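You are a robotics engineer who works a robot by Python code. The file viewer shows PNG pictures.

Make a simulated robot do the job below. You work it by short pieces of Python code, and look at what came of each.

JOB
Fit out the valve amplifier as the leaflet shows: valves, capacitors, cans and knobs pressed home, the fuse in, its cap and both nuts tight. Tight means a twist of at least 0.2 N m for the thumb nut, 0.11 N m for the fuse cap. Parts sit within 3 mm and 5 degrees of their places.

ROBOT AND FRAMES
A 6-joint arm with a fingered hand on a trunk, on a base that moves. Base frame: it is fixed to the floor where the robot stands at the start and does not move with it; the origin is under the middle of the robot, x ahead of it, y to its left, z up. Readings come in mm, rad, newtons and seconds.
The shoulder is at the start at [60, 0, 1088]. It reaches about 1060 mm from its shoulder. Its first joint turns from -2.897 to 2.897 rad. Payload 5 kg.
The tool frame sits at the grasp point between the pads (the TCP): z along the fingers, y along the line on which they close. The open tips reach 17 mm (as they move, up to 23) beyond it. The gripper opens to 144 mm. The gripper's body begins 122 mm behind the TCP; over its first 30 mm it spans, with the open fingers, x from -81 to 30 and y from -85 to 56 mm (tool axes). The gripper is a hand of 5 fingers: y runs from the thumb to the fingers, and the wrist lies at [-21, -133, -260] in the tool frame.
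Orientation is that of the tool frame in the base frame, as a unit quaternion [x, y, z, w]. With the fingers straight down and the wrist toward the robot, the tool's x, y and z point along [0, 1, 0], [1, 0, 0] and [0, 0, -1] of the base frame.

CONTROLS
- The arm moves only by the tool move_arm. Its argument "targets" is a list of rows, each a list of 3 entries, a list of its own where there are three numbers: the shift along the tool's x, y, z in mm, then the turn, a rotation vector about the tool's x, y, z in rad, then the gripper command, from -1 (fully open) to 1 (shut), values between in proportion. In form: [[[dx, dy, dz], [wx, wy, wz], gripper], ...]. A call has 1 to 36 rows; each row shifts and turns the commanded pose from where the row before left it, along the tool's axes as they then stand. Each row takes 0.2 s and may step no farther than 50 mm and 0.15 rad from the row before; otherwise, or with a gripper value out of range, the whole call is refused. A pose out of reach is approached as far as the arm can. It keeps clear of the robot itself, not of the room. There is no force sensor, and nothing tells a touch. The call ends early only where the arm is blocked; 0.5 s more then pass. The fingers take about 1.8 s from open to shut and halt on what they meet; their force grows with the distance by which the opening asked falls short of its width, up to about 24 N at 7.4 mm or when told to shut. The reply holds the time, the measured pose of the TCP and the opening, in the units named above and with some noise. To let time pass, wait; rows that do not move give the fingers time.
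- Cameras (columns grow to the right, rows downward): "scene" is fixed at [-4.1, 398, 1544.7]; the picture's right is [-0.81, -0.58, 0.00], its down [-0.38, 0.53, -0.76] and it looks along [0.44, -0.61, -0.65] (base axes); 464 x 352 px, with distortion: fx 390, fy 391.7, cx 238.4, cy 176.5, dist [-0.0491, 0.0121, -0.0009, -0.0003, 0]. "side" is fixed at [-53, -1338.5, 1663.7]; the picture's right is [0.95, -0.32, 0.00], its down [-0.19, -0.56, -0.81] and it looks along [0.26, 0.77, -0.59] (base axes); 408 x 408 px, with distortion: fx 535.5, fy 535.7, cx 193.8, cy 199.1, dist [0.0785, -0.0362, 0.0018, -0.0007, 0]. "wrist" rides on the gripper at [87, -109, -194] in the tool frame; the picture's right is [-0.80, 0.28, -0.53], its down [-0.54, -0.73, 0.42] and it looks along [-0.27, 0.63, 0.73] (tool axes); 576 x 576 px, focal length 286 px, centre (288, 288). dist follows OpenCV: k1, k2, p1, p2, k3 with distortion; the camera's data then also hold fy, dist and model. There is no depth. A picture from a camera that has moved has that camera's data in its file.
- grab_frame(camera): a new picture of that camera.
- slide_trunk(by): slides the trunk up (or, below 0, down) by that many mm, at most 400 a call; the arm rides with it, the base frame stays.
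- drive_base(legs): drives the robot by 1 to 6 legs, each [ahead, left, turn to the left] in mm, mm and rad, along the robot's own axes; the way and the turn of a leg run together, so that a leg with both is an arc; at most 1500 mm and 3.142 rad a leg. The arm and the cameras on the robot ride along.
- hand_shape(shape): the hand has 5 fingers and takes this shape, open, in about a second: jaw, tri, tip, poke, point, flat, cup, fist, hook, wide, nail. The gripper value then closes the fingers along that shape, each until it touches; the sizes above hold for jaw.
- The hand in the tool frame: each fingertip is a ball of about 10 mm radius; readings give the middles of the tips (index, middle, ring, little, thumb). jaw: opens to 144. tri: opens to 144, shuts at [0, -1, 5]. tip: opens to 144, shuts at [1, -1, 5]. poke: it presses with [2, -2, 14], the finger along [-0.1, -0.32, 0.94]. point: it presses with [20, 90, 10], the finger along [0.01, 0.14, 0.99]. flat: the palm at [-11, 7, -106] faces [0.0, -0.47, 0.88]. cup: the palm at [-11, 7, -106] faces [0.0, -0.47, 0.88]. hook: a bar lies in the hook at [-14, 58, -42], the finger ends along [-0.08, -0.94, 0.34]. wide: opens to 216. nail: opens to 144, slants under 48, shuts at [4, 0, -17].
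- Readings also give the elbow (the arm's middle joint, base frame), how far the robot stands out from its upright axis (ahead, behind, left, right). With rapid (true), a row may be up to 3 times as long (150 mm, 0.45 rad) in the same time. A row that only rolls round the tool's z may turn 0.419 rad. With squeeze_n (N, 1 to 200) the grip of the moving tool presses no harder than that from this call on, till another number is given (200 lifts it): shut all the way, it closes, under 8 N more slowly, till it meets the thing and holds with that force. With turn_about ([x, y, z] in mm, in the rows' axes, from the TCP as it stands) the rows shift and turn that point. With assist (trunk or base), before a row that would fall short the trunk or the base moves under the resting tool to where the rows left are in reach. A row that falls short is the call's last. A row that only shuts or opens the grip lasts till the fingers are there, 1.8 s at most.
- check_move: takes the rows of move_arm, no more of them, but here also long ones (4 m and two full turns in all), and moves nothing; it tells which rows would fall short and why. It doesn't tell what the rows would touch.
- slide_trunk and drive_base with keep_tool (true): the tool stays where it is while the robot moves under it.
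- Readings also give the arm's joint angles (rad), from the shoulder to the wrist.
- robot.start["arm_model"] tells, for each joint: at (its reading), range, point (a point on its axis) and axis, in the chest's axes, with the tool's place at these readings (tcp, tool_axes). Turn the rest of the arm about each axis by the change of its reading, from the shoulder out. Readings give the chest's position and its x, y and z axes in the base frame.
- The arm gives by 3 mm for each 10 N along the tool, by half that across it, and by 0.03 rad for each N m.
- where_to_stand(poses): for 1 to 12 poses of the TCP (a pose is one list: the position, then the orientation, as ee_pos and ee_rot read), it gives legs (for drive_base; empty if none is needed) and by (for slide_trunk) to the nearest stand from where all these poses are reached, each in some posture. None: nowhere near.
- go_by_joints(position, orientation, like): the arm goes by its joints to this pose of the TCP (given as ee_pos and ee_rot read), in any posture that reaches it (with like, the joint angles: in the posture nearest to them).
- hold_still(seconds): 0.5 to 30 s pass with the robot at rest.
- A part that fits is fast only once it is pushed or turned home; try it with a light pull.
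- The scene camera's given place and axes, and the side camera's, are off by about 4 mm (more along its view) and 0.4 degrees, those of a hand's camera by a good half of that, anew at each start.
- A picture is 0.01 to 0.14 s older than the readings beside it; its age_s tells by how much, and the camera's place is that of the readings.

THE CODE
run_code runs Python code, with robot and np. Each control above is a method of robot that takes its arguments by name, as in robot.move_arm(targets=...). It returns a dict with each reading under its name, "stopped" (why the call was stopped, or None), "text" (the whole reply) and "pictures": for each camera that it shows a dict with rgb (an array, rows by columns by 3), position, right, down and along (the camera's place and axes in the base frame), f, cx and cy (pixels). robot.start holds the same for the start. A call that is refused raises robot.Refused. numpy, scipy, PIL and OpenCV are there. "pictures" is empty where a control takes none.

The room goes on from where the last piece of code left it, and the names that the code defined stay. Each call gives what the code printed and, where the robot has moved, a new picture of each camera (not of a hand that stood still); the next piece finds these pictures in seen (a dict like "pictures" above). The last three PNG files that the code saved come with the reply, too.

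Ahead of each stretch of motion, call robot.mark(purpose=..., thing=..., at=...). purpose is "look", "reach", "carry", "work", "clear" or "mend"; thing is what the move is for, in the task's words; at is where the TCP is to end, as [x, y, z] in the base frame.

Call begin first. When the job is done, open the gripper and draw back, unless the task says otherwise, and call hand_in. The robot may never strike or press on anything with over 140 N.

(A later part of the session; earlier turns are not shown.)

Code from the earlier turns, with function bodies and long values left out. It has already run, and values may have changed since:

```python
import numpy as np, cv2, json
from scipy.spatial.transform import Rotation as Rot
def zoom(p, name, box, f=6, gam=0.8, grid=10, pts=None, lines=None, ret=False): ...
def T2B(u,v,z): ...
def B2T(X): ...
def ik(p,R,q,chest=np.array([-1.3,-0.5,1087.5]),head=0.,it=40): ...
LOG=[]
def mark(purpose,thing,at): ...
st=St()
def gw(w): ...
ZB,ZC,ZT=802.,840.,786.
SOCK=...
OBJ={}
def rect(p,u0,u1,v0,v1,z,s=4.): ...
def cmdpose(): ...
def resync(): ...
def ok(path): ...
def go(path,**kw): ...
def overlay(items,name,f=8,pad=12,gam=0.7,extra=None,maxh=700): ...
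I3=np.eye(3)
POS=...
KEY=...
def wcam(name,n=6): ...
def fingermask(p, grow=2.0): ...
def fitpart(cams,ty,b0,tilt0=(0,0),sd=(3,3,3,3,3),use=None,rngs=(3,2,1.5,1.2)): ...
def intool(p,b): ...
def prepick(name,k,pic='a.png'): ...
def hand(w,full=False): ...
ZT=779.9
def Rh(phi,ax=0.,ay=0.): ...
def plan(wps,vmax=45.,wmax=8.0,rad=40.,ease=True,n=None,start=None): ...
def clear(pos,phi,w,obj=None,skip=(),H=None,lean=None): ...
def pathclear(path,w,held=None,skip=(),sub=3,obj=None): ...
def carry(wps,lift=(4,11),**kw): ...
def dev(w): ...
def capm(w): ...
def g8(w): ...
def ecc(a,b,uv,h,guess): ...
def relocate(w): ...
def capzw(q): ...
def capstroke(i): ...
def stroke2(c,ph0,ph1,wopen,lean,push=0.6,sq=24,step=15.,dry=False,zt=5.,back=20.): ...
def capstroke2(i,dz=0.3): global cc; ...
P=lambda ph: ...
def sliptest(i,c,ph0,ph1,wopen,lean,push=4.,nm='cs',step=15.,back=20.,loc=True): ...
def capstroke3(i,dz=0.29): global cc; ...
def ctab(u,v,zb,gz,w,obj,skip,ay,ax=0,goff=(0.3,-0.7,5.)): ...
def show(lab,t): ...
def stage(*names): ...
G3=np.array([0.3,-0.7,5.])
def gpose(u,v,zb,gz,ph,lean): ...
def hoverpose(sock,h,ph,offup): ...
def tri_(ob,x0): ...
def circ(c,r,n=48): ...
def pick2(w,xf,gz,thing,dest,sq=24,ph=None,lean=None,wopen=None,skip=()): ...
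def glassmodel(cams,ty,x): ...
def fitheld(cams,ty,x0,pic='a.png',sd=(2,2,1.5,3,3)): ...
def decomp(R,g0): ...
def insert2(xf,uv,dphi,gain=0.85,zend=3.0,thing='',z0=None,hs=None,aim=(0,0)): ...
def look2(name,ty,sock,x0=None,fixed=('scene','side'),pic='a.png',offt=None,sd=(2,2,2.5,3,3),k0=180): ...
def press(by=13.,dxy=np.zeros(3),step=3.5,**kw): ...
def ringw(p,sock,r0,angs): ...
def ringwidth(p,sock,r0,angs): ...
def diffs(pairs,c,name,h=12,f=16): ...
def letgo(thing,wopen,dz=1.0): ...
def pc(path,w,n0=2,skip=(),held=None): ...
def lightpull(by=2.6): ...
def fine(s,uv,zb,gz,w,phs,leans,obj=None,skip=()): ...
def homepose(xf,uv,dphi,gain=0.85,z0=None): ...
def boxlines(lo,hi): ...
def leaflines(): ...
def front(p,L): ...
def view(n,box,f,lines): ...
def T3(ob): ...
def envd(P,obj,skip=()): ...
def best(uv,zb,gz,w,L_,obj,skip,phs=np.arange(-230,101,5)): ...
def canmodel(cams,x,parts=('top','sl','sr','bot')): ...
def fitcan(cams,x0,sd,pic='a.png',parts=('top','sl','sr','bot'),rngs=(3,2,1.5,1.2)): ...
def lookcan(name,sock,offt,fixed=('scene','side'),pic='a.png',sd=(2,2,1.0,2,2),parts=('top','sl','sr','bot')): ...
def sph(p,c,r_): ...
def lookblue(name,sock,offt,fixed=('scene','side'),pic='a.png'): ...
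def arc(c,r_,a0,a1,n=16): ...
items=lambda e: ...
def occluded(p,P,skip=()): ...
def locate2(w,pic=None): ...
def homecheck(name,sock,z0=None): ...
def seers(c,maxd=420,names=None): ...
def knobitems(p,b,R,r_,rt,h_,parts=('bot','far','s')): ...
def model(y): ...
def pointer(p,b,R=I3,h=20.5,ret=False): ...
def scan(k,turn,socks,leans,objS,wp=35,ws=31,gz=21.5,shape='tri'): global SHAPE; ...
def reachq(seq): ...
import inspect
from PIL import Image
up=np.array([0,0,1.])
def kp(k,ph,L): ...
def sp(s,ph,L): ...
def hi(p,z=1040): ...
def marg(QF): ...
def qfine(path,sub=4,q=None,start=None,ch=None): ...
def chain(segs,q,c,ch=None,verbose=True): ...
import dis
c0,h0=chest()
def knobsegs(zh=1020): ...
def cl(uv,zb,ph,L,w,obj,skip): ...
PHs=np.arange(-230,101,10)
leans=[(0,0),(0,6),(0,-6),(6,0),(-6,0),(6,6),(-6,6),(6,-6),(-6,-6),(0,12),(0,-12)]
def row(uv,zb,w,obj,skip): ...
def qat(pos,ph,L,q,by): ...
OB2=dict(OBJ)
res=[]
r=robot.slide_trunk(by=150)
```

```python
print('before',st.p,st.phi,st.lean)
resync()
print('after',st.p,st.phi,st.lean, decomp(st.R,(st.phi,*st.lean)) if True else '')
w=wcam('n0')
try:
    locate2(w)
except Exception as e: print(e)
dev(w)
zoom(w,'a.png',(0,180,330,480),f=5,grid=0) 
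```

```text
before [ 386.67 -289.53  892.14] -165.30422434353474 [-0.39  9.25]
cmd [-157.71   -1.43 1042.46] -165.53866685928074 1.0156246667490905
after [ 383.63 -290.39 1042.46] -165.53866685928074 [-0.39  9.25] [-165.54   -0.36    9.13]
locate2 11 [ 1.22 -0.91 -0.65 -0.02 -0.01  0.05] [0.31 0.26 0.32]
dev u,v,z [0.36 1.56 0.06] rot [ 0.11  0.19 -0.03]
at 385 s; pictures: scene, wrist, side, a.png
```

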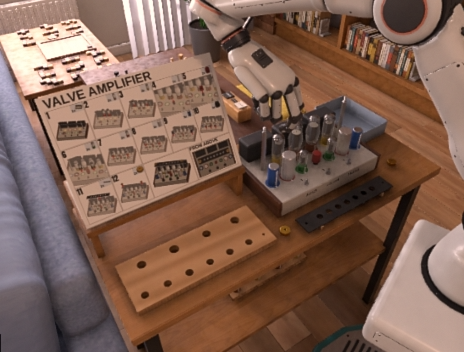

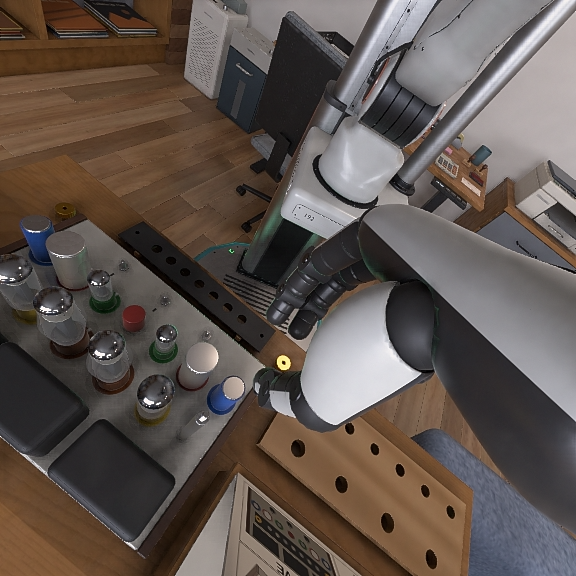

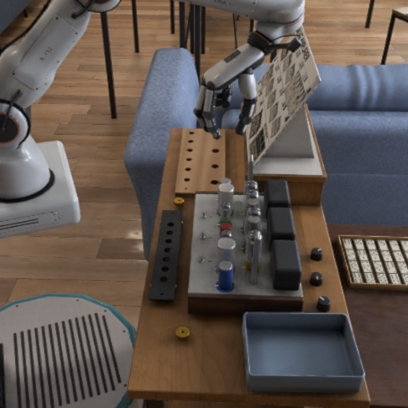

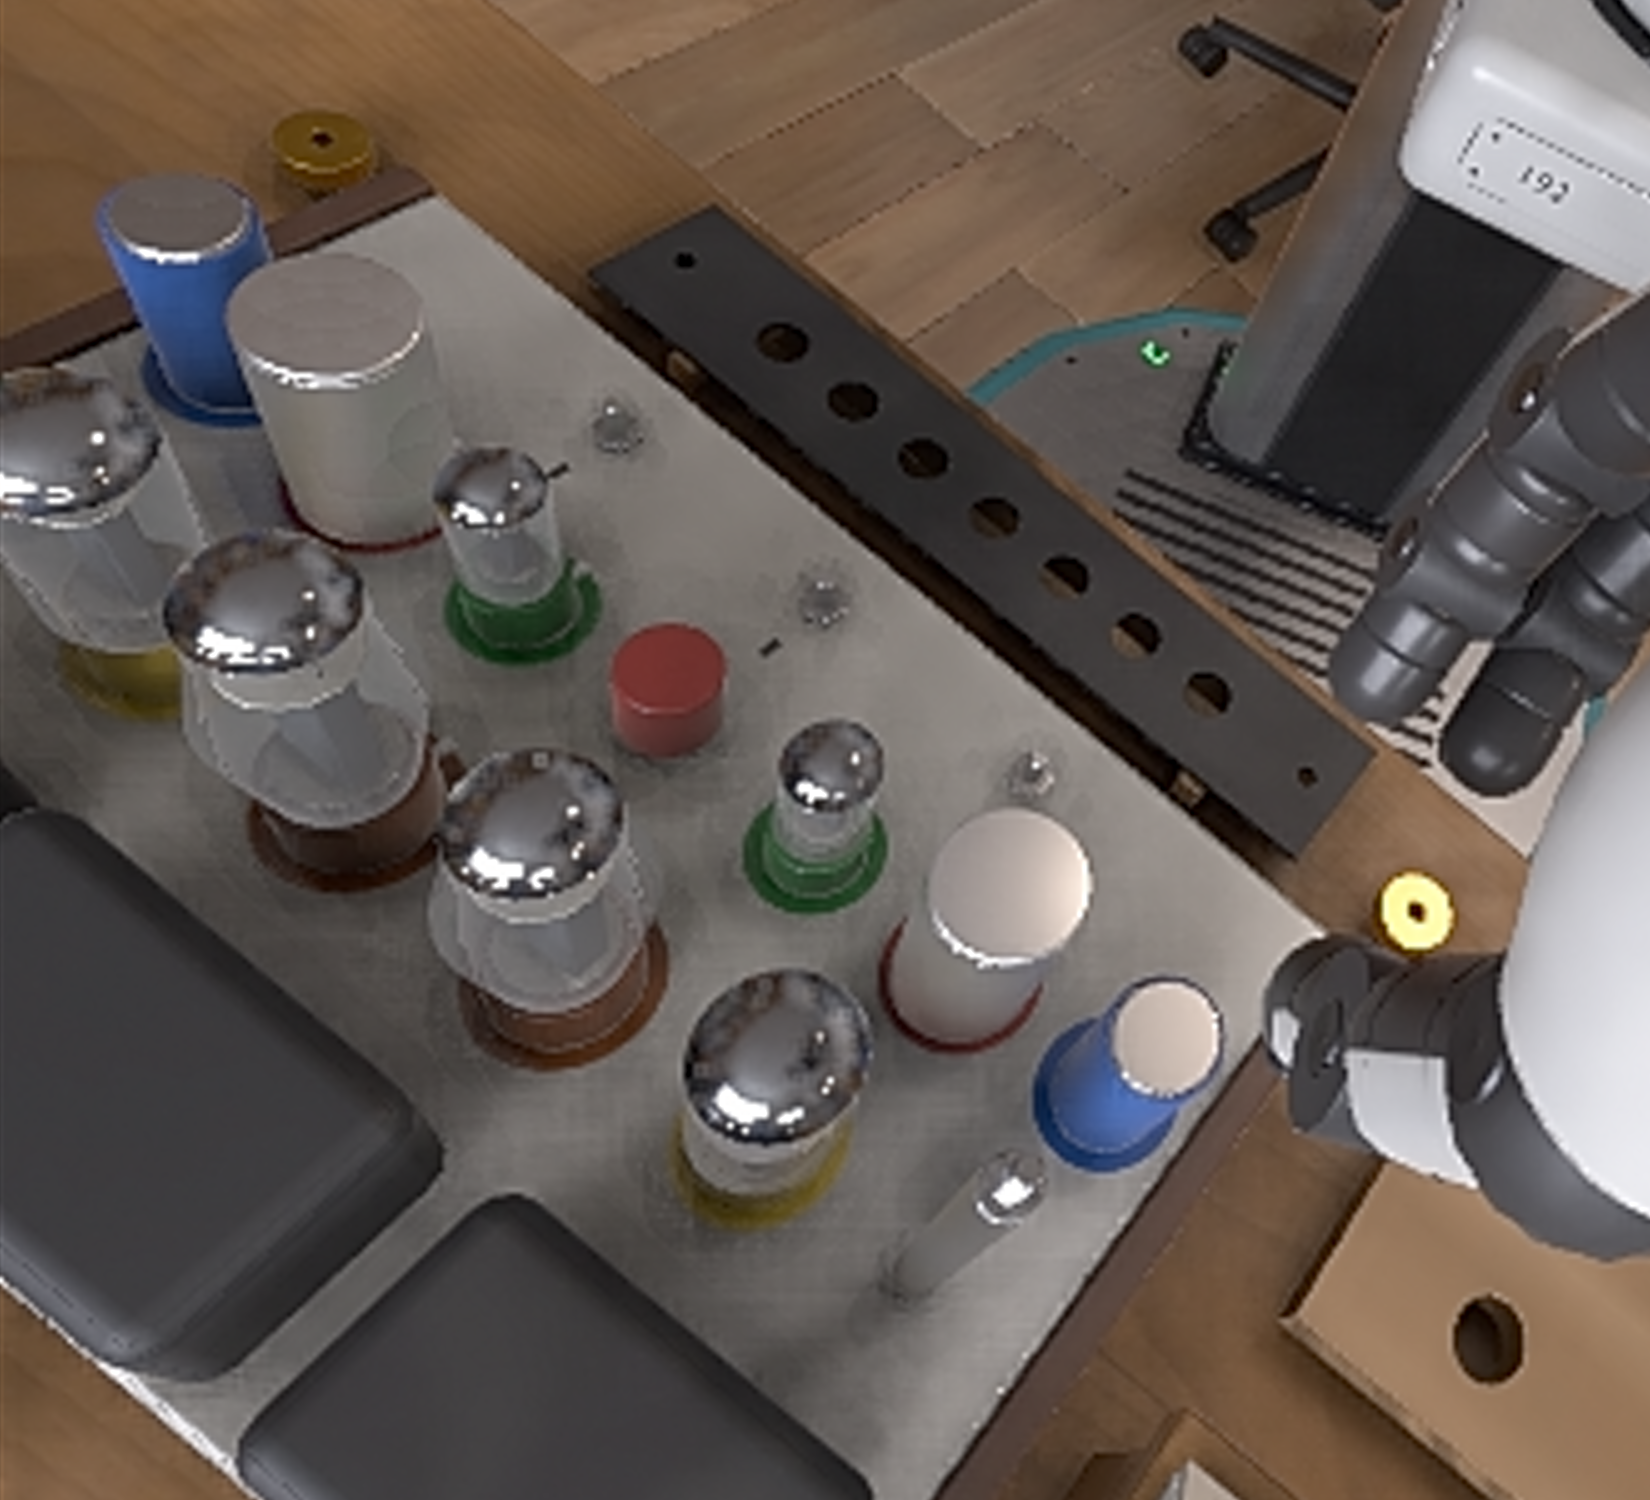

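```python
for L in [(0,-6),(0,-8),(0,-10),(3,-6),(-3,-6),(4,-4),(6,-4)]:
    print(L,[ (ph,cl(POS['knob1'],ZT,ph,L,35,OBJ,('knob1','table')),cl(SOCK['shaftL'],ZC+4,ph-34.5,L,31,OBJ,('shaftL','chassis'))) for ph in (-50,-55)])
L1=(0,-8); ph=-54
hov1=gpose(*POS['knob1'][:2],ZT,21.5+38,ph,L1)
path=plan([(T2B(-120,40,1040),-125,gw(35),40,(0,4)),(hi(hov1,1030),ph-6,gw(35),80,L1),(hov1,ph,gw(35),20,L1)])
Q,QF=qfine(path); print(len(path),marg(QF),pc(path,35,0,('knob1','table')),ok(path))
```

```text
(0, -6) [(-50, (13.5, 'trafo'), (15.6, 'greenL')), (-55, (12.1, 'trafo'), (18.5, 'greenL'))]
(0, -8) [(-50, (16.1, 'trafo'), (15.1, 'greenL')), (-55, (14.2, 'trafo'), (18.4, 'greenL'))]
(0, -10) [(-50, (18.3, 'trafo'), (14.4, 'greenL')), (-55, (16.3, 'trafo'), (18.3, 'greenL'))]
(3, -6) [(-50, (16.8, 'trafo'), (15.7, 'greenL')), (-55, (14.3, 'trafo'), (18.4, 'greenL'))]
(-3, -6) [(-50, (10.3, 'trafo'), (15.4, 'greenL')), (-55, (9.3, 'trafo'), (18.7, 'greenL'))]
(4, -4) [(-50, (15.2, 'trafo'), (15.8, 'greenL')), (-55, (12.9, 'trafo'), (18.4, 'greenL'))]
(6, -4) [(-50, (17.2, 'trafo'), (15.6, 'shaftM')), (-55, (14.3, 'trafo'), (17.6, 'shaftM'))]
19 (0.37, np.int64(5)) ((1000000000.0,), (-9.5, 'trafo', 0)) True
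at 385 s; pictures: scene, wrist, side
```

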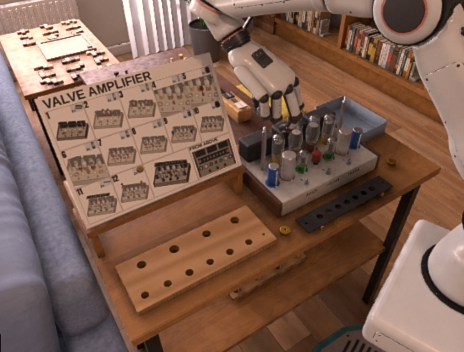

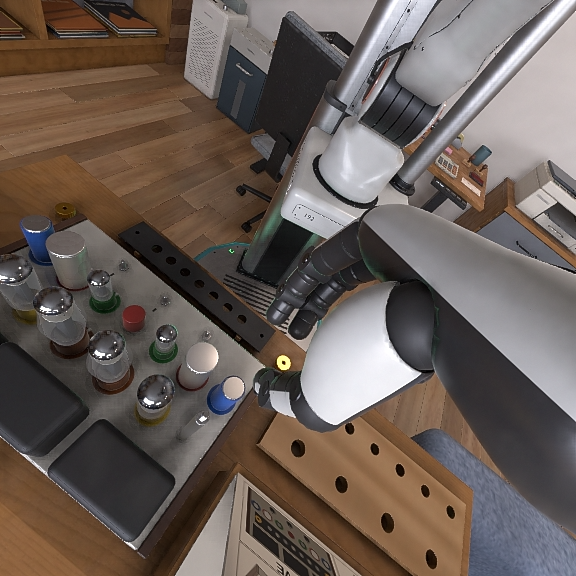

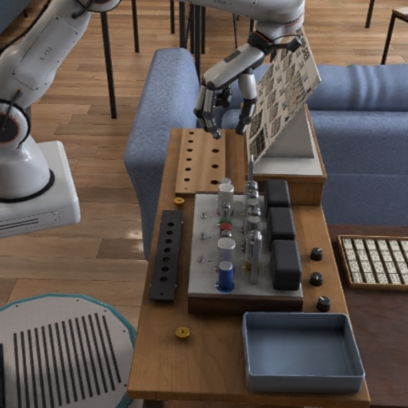

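```python
L1=(2,-7); ph=-53.5
hov1=gpose(*POS['knob1'][:2],ZT,21.5+38,ph,L1)
path=plan([(T2B(-120,40,1040),-125,gw(35),40,(0,4)),(hi(hov1,1030),ph-6,gw(35),80,L1),(hov1,ph,gw(35),20,L1)])
c_=pathclear(path,35,skip=('knob1','table')); print(c_)
assert c_[0]>10
mark('reach','knob',gpose(*POS['knob1'][:2],ZT,21.5,ph,L1))
go(path)
w=wcam('n1'); dev(w)
zoom(w,'a.png',(200,260,380,440),f=7,grid=0)
```

```text
((16.8, 'trafo', 18), (1000000000.0,))
Traceback (most recent call last):
  File "code200", line 6, in <module>
    assert c_[0]>10
           ^^^^^^^^
TypeError: '>' not supported between instances of 'tuple' and 'int'
at 385 s; pictures: none, as the robot has not moved
```

```python
mark('reach','knob',gpose(*POS['knob1'][:2],ZT,21.5,ph,L1))
go(path)
w=wcam('n1'); dev(w)
zoom(w,'a.png',(200,260,380,440),f=7,grid=0)
```

```text
t 389.4 stopped None T [ -7.71 222.77 839.5 ] phi -53.5 err [-0.2  -0.5   0.13] [-0.03  0.02 -0.07] w 36.6 
  tips [[12.7, 27.9, 5.3], [-13.1, 28.1, 4.6], [-0.4, -28.5, 3.4]] q [0.304, 0.88, 0.0, 1.295, -1.051, 1.005, 1.18]
dev u,v,z [0.35 1.23 0.83] rot [-0.01  0.09 -0.09]
at 389 s; pictures: scene, wrist, side, a.png
```

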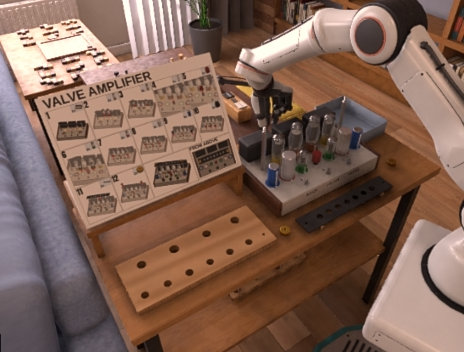

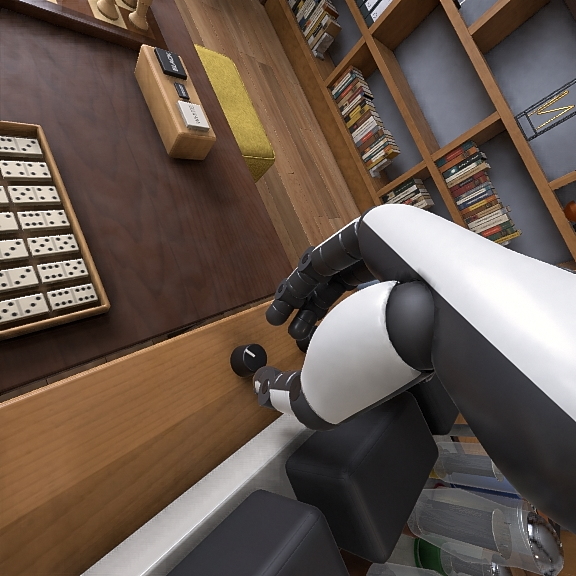

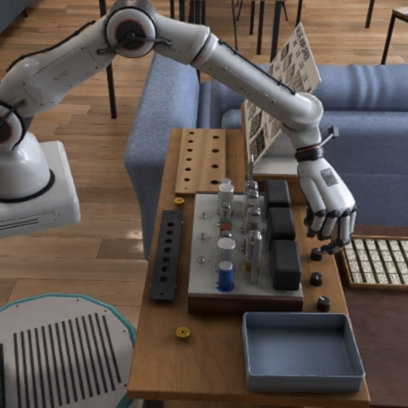

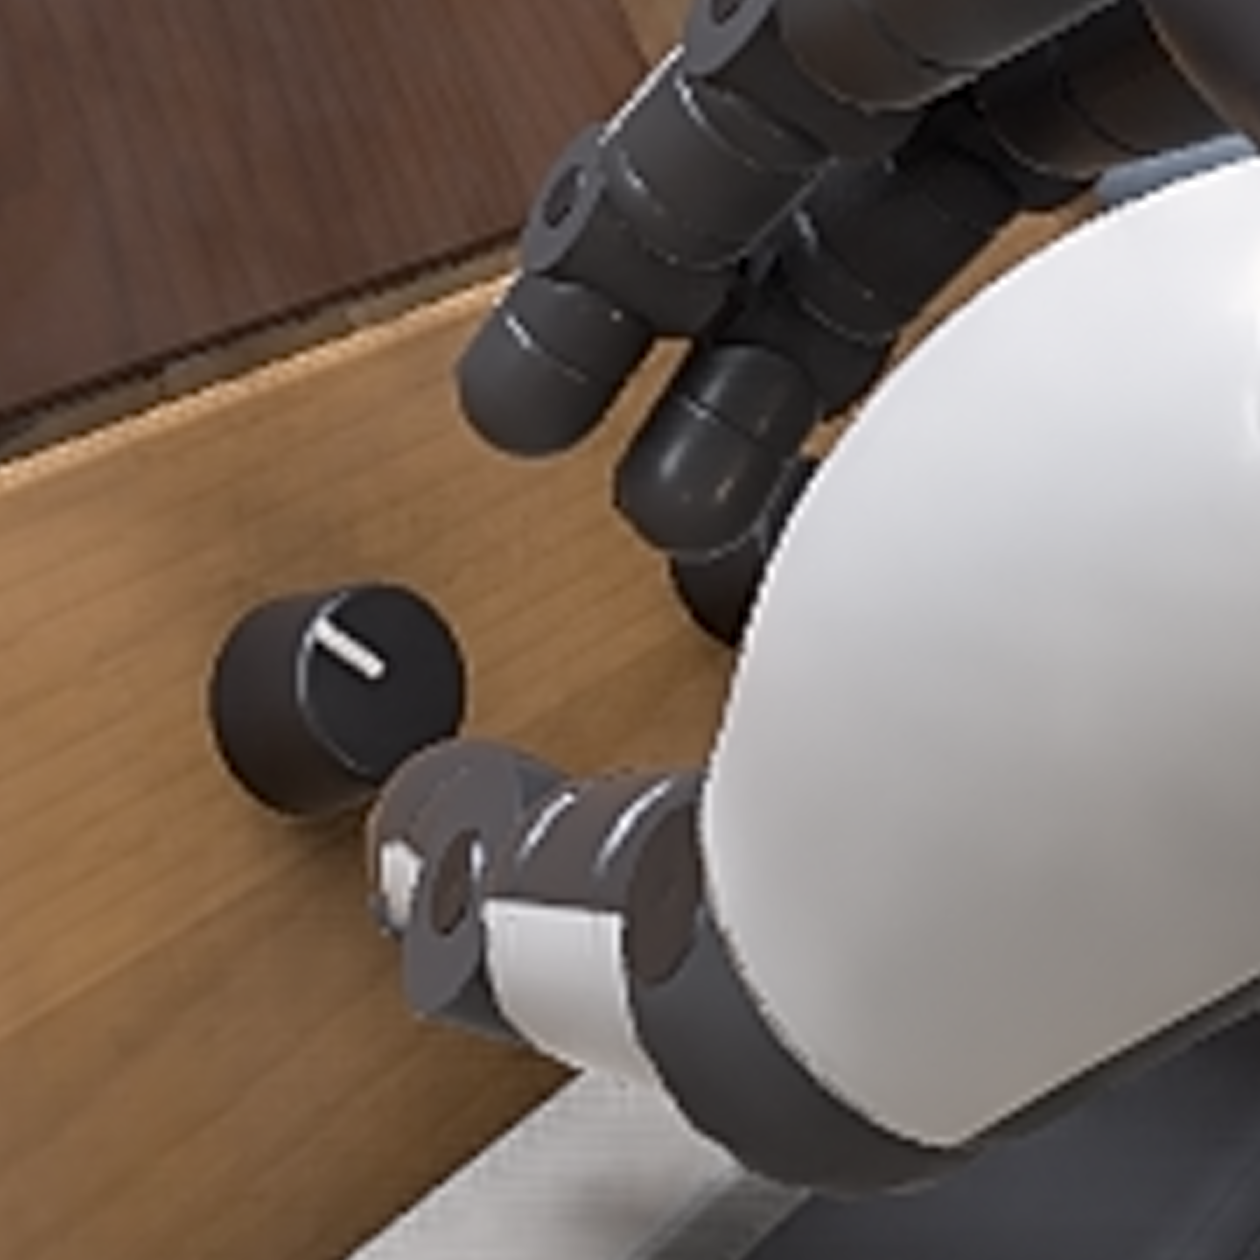

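```python
w['mask']=fingermask(w) if 'mask' not in w else w['mask']
print(w.keys())
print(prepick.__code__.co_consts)
dis.dis(prepick)
```

```text
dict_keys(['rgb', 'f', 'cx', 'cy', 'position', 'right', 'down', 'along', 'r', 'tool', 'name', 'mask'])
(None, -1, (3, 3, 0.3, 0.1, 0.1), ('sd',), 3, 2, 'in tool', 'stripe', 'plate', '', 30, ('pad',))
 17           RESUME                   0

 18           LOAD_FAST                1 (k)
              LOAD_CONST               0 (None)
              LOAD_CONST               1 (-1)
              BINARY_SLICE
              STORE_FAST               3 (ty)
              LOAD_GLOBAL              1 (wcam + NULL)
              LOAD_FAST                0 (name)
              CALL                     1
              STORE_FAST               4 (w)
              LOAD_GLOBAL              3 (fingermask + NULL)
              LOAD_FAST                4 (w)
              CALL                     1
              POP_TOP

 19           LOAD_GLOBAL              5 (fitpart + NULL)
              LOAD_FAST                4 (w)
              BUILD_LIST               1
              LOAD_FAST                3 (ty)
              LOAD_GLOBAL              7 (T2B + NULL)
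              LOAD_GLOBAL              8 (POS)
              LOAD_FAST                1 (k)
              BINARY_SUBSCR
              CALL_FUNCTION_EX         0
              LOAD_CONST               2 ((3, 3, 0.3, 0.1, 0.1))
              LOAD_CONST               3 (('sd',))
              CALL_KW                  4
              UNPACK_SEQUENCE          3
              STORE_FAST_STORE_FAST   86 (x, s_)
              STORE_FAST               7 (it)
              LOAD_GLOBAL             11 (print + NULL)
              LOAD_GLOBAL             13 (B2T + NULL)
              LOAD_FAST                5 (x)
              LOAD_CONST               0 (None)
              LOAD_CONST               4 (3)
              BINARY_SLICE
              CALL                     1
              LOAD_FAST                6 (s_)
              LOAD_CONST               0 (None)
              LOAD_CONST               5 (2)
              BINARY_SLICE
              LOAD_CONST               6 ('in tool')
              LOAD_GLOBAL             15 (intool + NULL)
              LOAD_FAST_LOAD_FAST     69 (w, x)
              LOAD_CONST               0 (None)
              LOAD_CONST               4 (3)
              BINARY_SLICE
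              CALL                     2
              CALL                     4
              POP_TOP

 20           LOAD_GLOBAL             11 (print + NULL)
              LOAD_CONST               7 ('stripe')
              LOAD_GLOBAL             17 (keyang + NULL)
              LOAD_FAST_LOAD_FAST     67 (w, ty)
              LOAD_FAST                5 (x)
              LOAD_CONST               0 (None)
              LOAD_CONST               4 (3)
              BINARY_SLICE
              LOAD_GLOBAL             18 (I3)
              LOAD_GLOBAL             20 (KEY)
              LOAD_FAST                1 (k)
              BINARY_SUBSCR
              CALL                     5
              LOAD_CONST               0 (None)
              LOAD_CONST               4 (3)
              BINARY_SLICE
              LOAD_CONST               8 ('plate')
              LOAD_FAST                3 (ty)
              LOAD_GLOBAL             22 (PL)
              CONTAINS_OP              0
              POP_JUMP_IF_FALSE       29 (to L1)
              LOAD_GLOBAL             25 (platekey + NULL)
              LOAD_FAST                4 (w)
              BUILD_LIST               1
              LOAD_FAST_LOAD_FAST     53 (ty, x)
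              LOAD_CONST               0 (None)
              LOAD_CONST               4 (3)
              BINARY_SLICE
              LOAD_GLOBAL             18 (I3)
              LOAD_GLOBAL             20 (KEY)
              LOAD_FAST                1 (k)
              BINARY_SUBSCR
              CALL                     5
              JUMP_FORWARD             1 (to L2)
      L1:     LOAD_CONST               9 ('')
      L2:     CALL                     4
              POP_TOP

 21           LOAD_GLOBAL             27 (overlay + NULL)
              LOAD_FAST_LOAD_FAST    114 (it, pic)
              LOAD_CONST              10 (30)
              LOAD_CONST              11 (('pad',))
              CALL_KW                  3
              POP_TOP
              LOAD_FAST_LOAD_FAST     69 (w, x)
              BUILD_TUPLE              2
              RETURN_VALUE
at 389 s; pictures: none, as the robot has not moved
```

```python
w.pop('mask'); fingermask(w); print(w.keys())
xK,sK,it=fitpart([w],'knob',T2B(*POS['knob1']),sd=(3,3,0.3,0.1,0.1))
print(B2T(xK[:3]),sK,intool(w,xK[:3]))
for h_ in (20.2,21.7): print(h_,pointer(w,xK[:3],I3,h=h_))
overlay(it,'a.png',f=16,pad=10)
# rectified top at several heights
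u,v,_=B2T(xK[:3])
ims=[rect(w,u-18,u+18,v-18,v+18,ZT+h_,s=14) for h_ in (19,20.5,22)]
import cv2
out=[]
for im in ims:
    im=(np.clip(im/255.,0,1)**0.55*255).astype(np.uint8).copy()
    n=im.shape[0]; cv2.circle(im,(n//2,n//2),int(12.75*14),(255,0,0),1); cv2.drawMarker(im,(n//2,n//2),(0,255,0),cv2.MARKER_CROSS,20,1); out.append(im)
Image.fromarray(np.hstack(out)).save('b.png')
```

```text
dict_keys(['rgb', 'f', 'cx', 'cy', 'position', 'right', 'down', 'along', 'r', 'tool', 'name', 'mask'])
[ -8.65 221.6  779.91] [0.13 0.18 0.29 0.1  0.1 ] [ 5.97  0.07 60.05]
20.2 (np.float64(28.147259908180246), np.float64(35.632418459956966))
21.7 (np.float64(34.14161929782077), np.float64(34.844196027917576))
at 389 s; pictures: a.png, b.png
```

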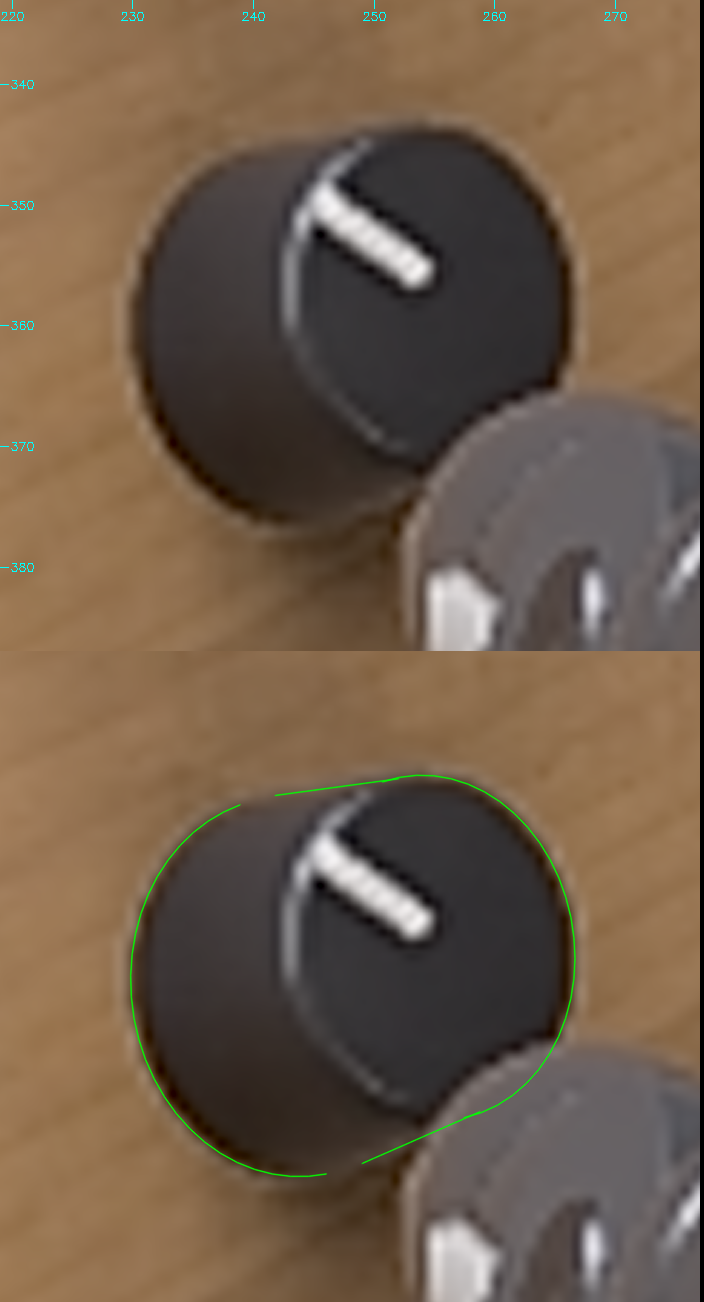

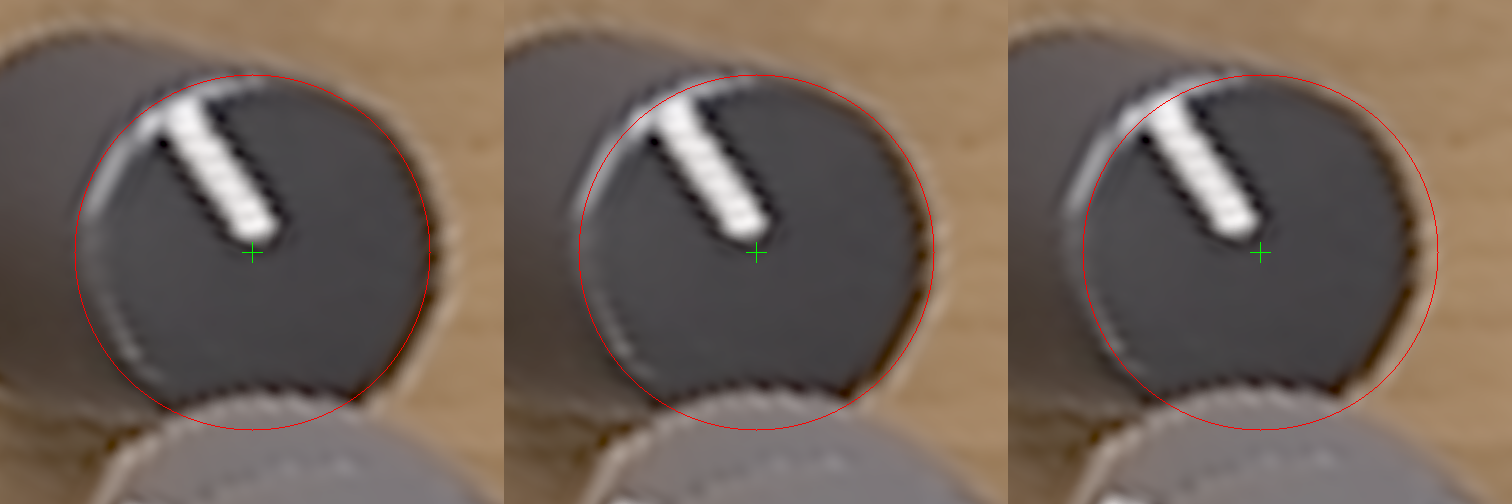

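```python
H=hand(35); print(type(H), np.shape(H))
def lowest(L,w,gz=21.5):
    H=hand(w); H=np.array(H)
    R=Rh(0,*L); P=(H[:,:3]-G3)@R.T
    z=P[:,2]+gz-5-H[:,3]
    tips=np.array([[12.4,20,5.5],[-12.7,19.5,4.6],[0.3,-20.5,4.1]])
    zt=((tips-G3)@R.T)[:,2]+gz-5
    return round(z.min(),1),zt.round(1)
for L in [(0,0),(2,-7),(2,-4),(4,-3),(0,-4),(0,6),(12,-3),(9,0),(3,3)]:
    print(L,lowest(L,35),cl(POS['knob1'],ZT,-53.5,L,35,OBJ,('knob1','table')),cl(SOCK['shaftL'],ZC+4,-88.5,L,31,OBJ,('shaftL','chassis')))
```

```text
Traceback (most recent call last):
  File "code204", line 2, in <module>
    H=hand(35); print(type(H), np.shape(H))
                               ~~~~~~~~^^^
ValueError: setting an array element with a sequence. The requested array has an inhomogeneous shape after 2 dimensions. The detected shape was (2, 308) + inhomogeneous part.
at 389 s; pictures: none, as the robot has not moved
```

```python
def lowest(L,w,gz=21.5):
    P,r_=hand(w)
    R=Rh(0,*L); P=(np.array(P)-G3)@R.T
    z=P[:,2]+gz-5-np.array(r_)
    tips=np.array([[12.4,20,5.5],[-12.7,19.5,4.6],[0.3,-20.5,4.1]])
    zt=((tips-G3)@R.T)[:,2]+gz-5
    i=z.argmin()
    return round(z.min(),1),np.array(hand(w)[0])[i].round(0),np.array(r_)[i],zt.round(1)
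for L in [(0,0),(2,-7),(2,-4),(4,-3),(0,-4),(0,6),(12,-3),(9,0),(3,3)]:
    print(L,lowest(L,35),cl(POS['knob1'],ZT,-53.5,L,35,OBJ,('knob1','table')),cl(SOCK['shaftL'],ZC+4,-88.5,L,31,OBJ,('shaftL','chassis')))
```

```text
(0, 0) (np.float64(6.5), array([12., 26.,  5.]), np.float64(10.0), array([16. , 16.9, 17.4])) (4.6, 'trafo') (18.3, 'greenL')
(2, -7) (np.float64(4.1), array([12., 26.,  5.]), np.float64(10.0), array([13.8, 17.8, 18.1])) (15.3, 'trafo') (17.8, 'greenL')
(2, -4) (np.float64(4.7), array([12., 26.,  5.]), np.float64(10.0), array([14.4, 17.1, 18.1])) (11.8, 'trafo') (18.0, 'greenL')
(4, -3) (np.float64(4.0), array([12., 26.,  5.]), np.float64(10.0), array([13.9, 16.2, 18.8])) (12.4, 'trafo') (18.0, 'greenL')
(0, -4) (np.float64(5.7), array([12., 26.,  5.]), np.float64(10.0), array([15.2, 17.8, 17.4])) (9.9, 'trafo') (18.1, 'greenL')
(0, 6) (np.float64(5.1), array([-13.,  26.,   5.]), np.float64(10.0), array([17.3, 15.5, 17.4])) (-2.8, 'trafo') (18.5, 'greenL')
(12, -3) (np.float64(0.2), array([12., 26.,  5.]), np.float64(10.0), array([11.1, 13.4, 21.5])) (18.4, 'trafo') (12.4, 'shaftM')
(9, 0) (np.float64(2.2), array([12., 26.,  5.]), np.float64(10.0), array([12.8, 13.7, 20.5])) (13.2, 'trafo') (14.9, 'shaftM')
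(3, 3) (np.float64(4.4), array([-13.,  26.,   5.]), np.float64(10.0), array([15.6, 15.2, 18.4])) (3.6, 'trafo') (18.3, 'greenL')
at 389 s; pictures: none, as the robot has not moved
```

```python
KEY['knob1']=35.0
print(lowest((0,-6),35),cl(POS['knob1'],ZT,-53.5,(0,-6),35,OBJ,('knob1','table')))
dest=sp('shaftL',-88.5,(0,-6))
off,offup=pick2(w,xK,21.5,'knob',dest,ph=-53.5,lean=(0,-6),wopen=35,skip=('knob1','table'))
print(off,offup)
w2=wcam('n2'); dev(w2); fingermask(w2)
zoom(w2,'a.png',(230,280,340,420),f=10,grid=0)
```

```text
(np.float64(5.3), array([12., 26.,  5.]), np.float64(10.0), array([14.7, 18.3, 17.4])) (12.5, 'trafo')
way down (10.9, 'trafo', 2)
t 391.8 stopped None T [ -7.08 220.33 801.7 ] phi -53.5 err [-1.12 -1.16  0.87] [ 0.12 -0.09  0.03] w 20.1 
  tips [[12.5, 17.6, 4.9], [-12.8, 16.4, 4.8], [-0.4, -22.7, 3.2]] q [0.295, 0.922, 0.0, 1.34, -1.129, 0.925, 1.34]
[ 2.02 -0.7  21.41] [-0.22 -0.7  21.5 ]
dev u,v,z [0.72 0.82 0.76] rot [ 0.14 -0.03 -0.  ]
at 392 s; pictures: scene, wrist, side, a.png
```

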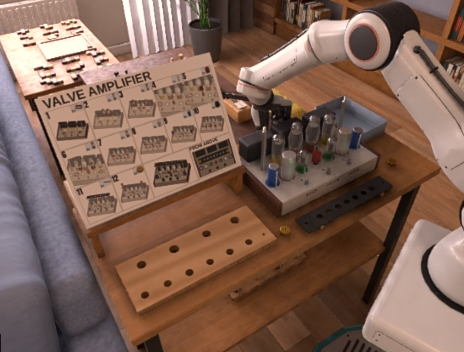

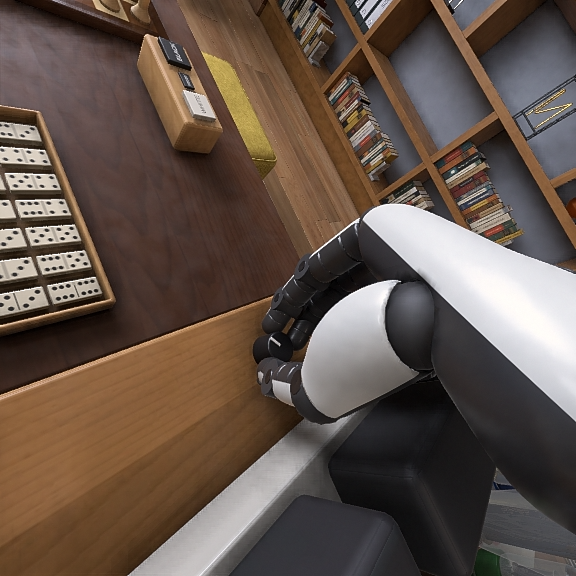

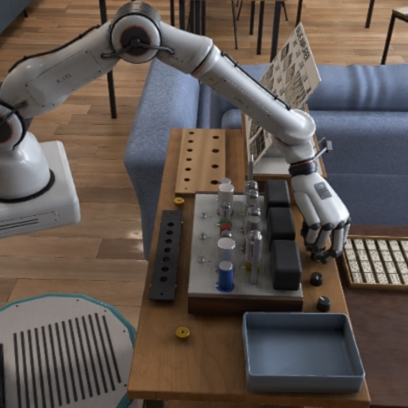

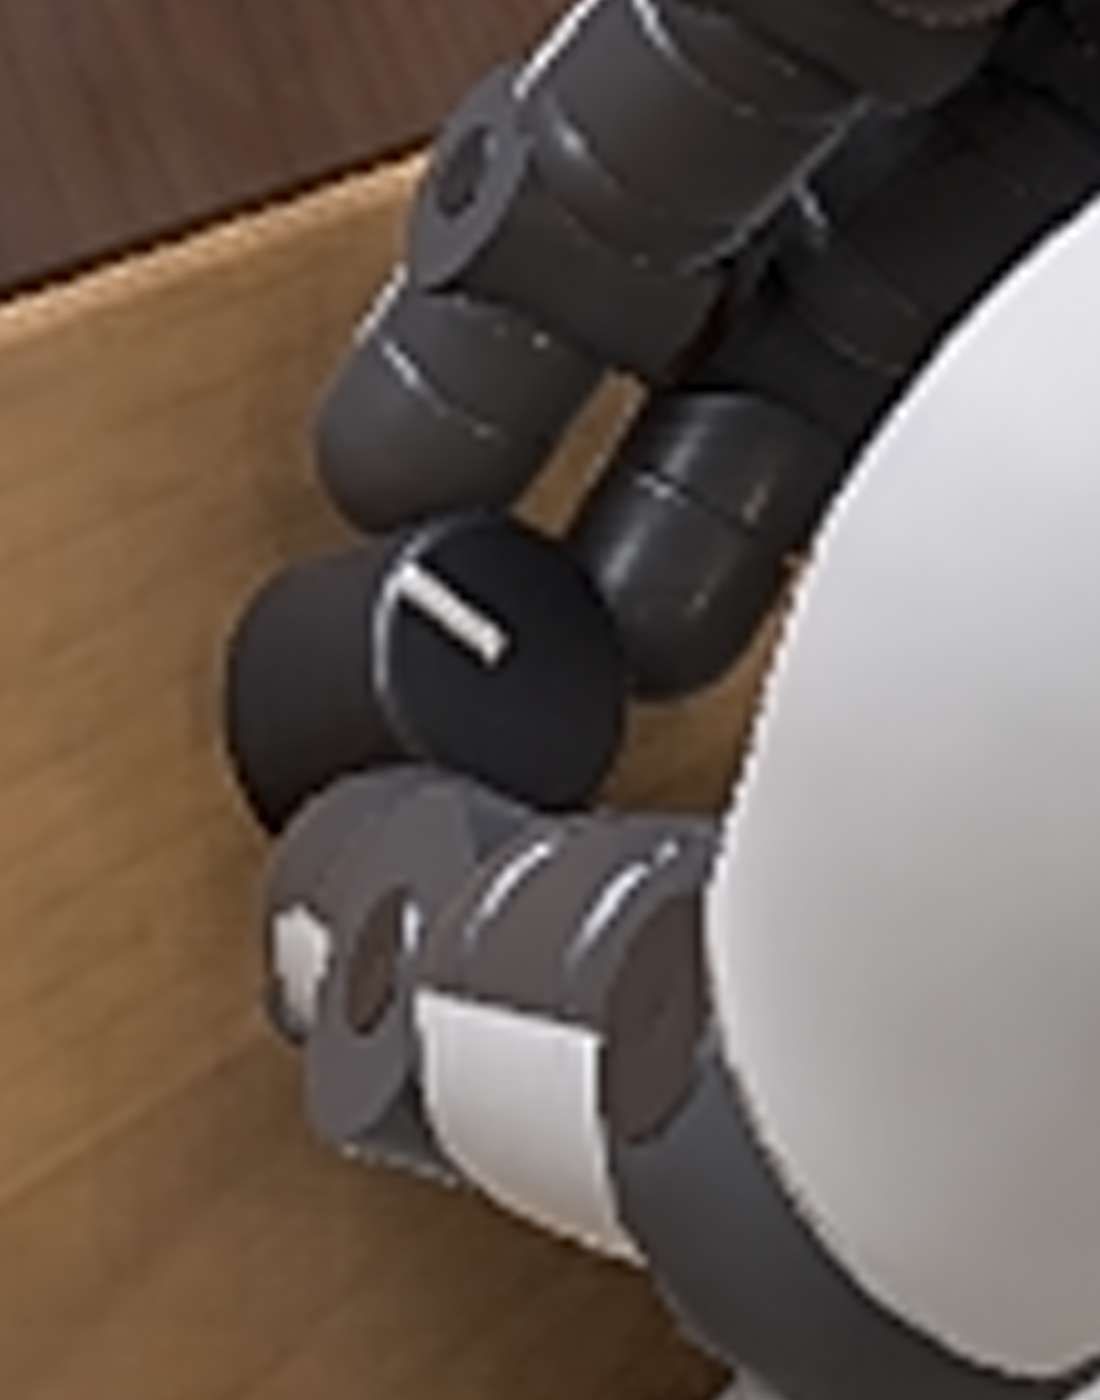

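```python
xK2,sK,it=fitpart([w2],'knob',xK[:3],sd=(3,3,0.3,3,3))
print(B2T(xK2[:3]),xK2[3:],sK,intool(w2,xK2[:3]))
def Rt(x): return Rot.from_rotvec(np.radians(np.r_[x[3],x[4],0])).as_matrix()
print(pointer(w2,xK2[:3],Rt(xK2),h=21.7))
overlay(it,'a.png',f=14,pad=10)
OBJ.pop('knob1',None)
hp=hoverpose('shaftL',24,-88.5,offup); print(B2T(hp))
L1=(0,-6)
wps=[(hi(st.p,1010),-56,1.0,70,L1),(hi(hp,1010),-88.5,1.0,60,L1),(hp,-88.5,1.0,0,L1)]
pth=plan(wps); print(len(pth),pathclear(pth,22,('knob',offup),skip=('table','shaftL','chassis')),marg(qfine(pth)[1]))
dis.dis(carry)
```

```text
[ -7.22 221.66 779.9 ] [ 1.56 -0.18] [0.22 0.46 0.29 2.36 1.22] [ 1.77  0.49 21.62]
(np.float64(35.33249963552089), np.float64(33.1247104454454))
[-79.31 -52.76 883.78]
15 ((10.9, 'trafo', 0), (25.1, 'canL', 12)) (0.52, np.int64(3))
   2           RESUME                   0

   3           LOAD_GLOBAL              1 (cur + NULL)
               CALL                     0
               STORE_FAST               3 (c)
               LOAD_CONST               1 (1)
               LOAD_FAST                3 (c)
               LOAD_CONST               2 (4)
               STORE_SUBSCR
               LOAD_FAST                1 (lift)
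               GET_ITER
               LOAD_FAST_AND_CLEAR      4 (d)
               SWAP                     2
       L1:     BUILD_LIST               0
               SWAP                     2
               GET_ITER
       L2:     FOR_ITER                31 (to L3)
               STORE_FAST_LOAD_FAST    67 (d, c)
               LOAD_GLOBAL              2 (np)
               LOAD_ATTR                4 (r_)
               LOAD_CONST               3 (0)
               LOAD_CONST               3 (0)
               LOAD_FAST                4 (d)
               LOAD_CONST               3 (0)
               LOAD_CONST               3 (0)
               LOAD_CONST               3 (0)
               LOAD_CONST               3 (0)
               BUILD_TUPLE              7
               BINARY_SUBSCR
               BINARY_OP                0 (+)
               LIST_APPEND              2
               JUMP_BACKWARD           33 (to L2)
       L3:     END_FOR
               POP_TOP
       L4:     STORE_FAST               5 (path)
               STORE_FAST               4 (d)

   4           LOAD_FAST                5 (path)
               LOAD_GLOBAL              7 (plan + NULL)
               LOAD_FAST                0 (wps)
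               BUILD_TUPLE              1
               LOAD_CONST               4 ('start')
               LOAD_FAST                5 (path)
               LOAD_CONST               5 (-1)
               BINARY_SUBSCR
               BUILD_MAP                1
               LOAD_FAST                2 (kw)
               DICT_MERGE               1
               CALL_FUNCTION_EX         1
               BINARY_OP                0 (+)
               RETURN_VALUE

  --   L5:     SWAP                     2
               POP_TOP

   3           SWAP                     2
               STORE_FAST               4 (d)
               RERAISE                  0
ExceptionTable:
  L1 to L4 -> L5 [2]
at 392 s; pictures: a.png
```

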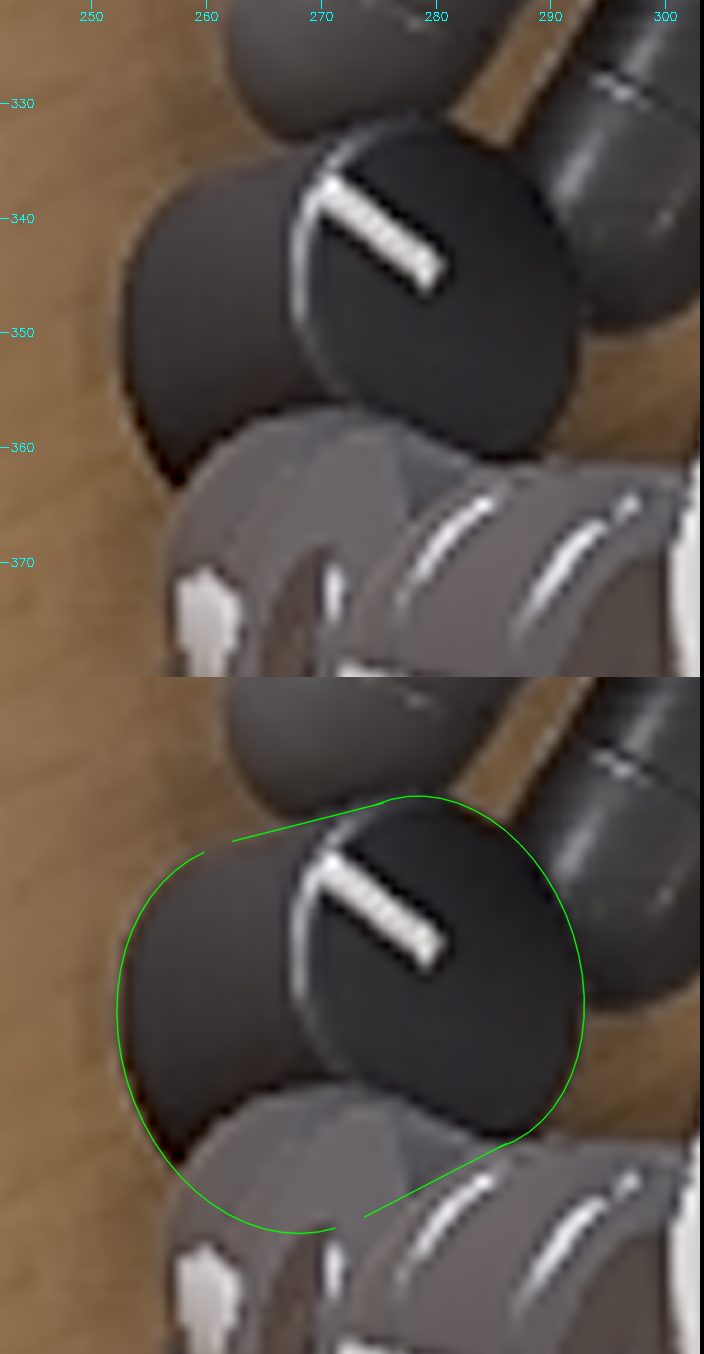

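```python
hp=hoverpose('shaftL',27,-88.5,offup)
wps=[(hi(st.p,1010),-56,1.0,70,L1),(hi(hp,1010),-88.5,1.0,60,L1),(hp,-88.5,1.0,0,L1)]
path=carry(wps); print(len(path),pathclear(path,22,('knob',offup),skip=('table','shaftL','chassis')))
mark('carry','knob',sp('shaftL',-88.5,L1))
go(path)
w=wcam('n3'); locate2(w); dev(w); fingermask(w)
zoom(w,'a.png',(200,280,340,420),f=10,grid=0)
```

```text
16 ((10.9, 'trafo', 0), (25.1, 'canL', 14))
t 395.6 stopped None T [-78.15 -53.48 887.7 ] phi -88.5 err [-1.1  -0.81  0.92] [-0.09  0.07  0.13] w 17.0 
  tips [[11.6, 16.8, 5.5], [-13.5, 15.4, 5.4], [0.5, -20.6, 4.3]] q [0.066, 0.374, 0.0, 2.033, -1.038, 1.335, 1.845]
locate2 7 [ 0.44 -0.72 -0.75  0.04 -0.02 -0.08] [0.1  0.07 0.24]
dev u,v,z [0.9  0.84 0.36] rot [-0.01  0.05  0.06]
at 396 s; pictures: scene, wrist, side, a.png
```

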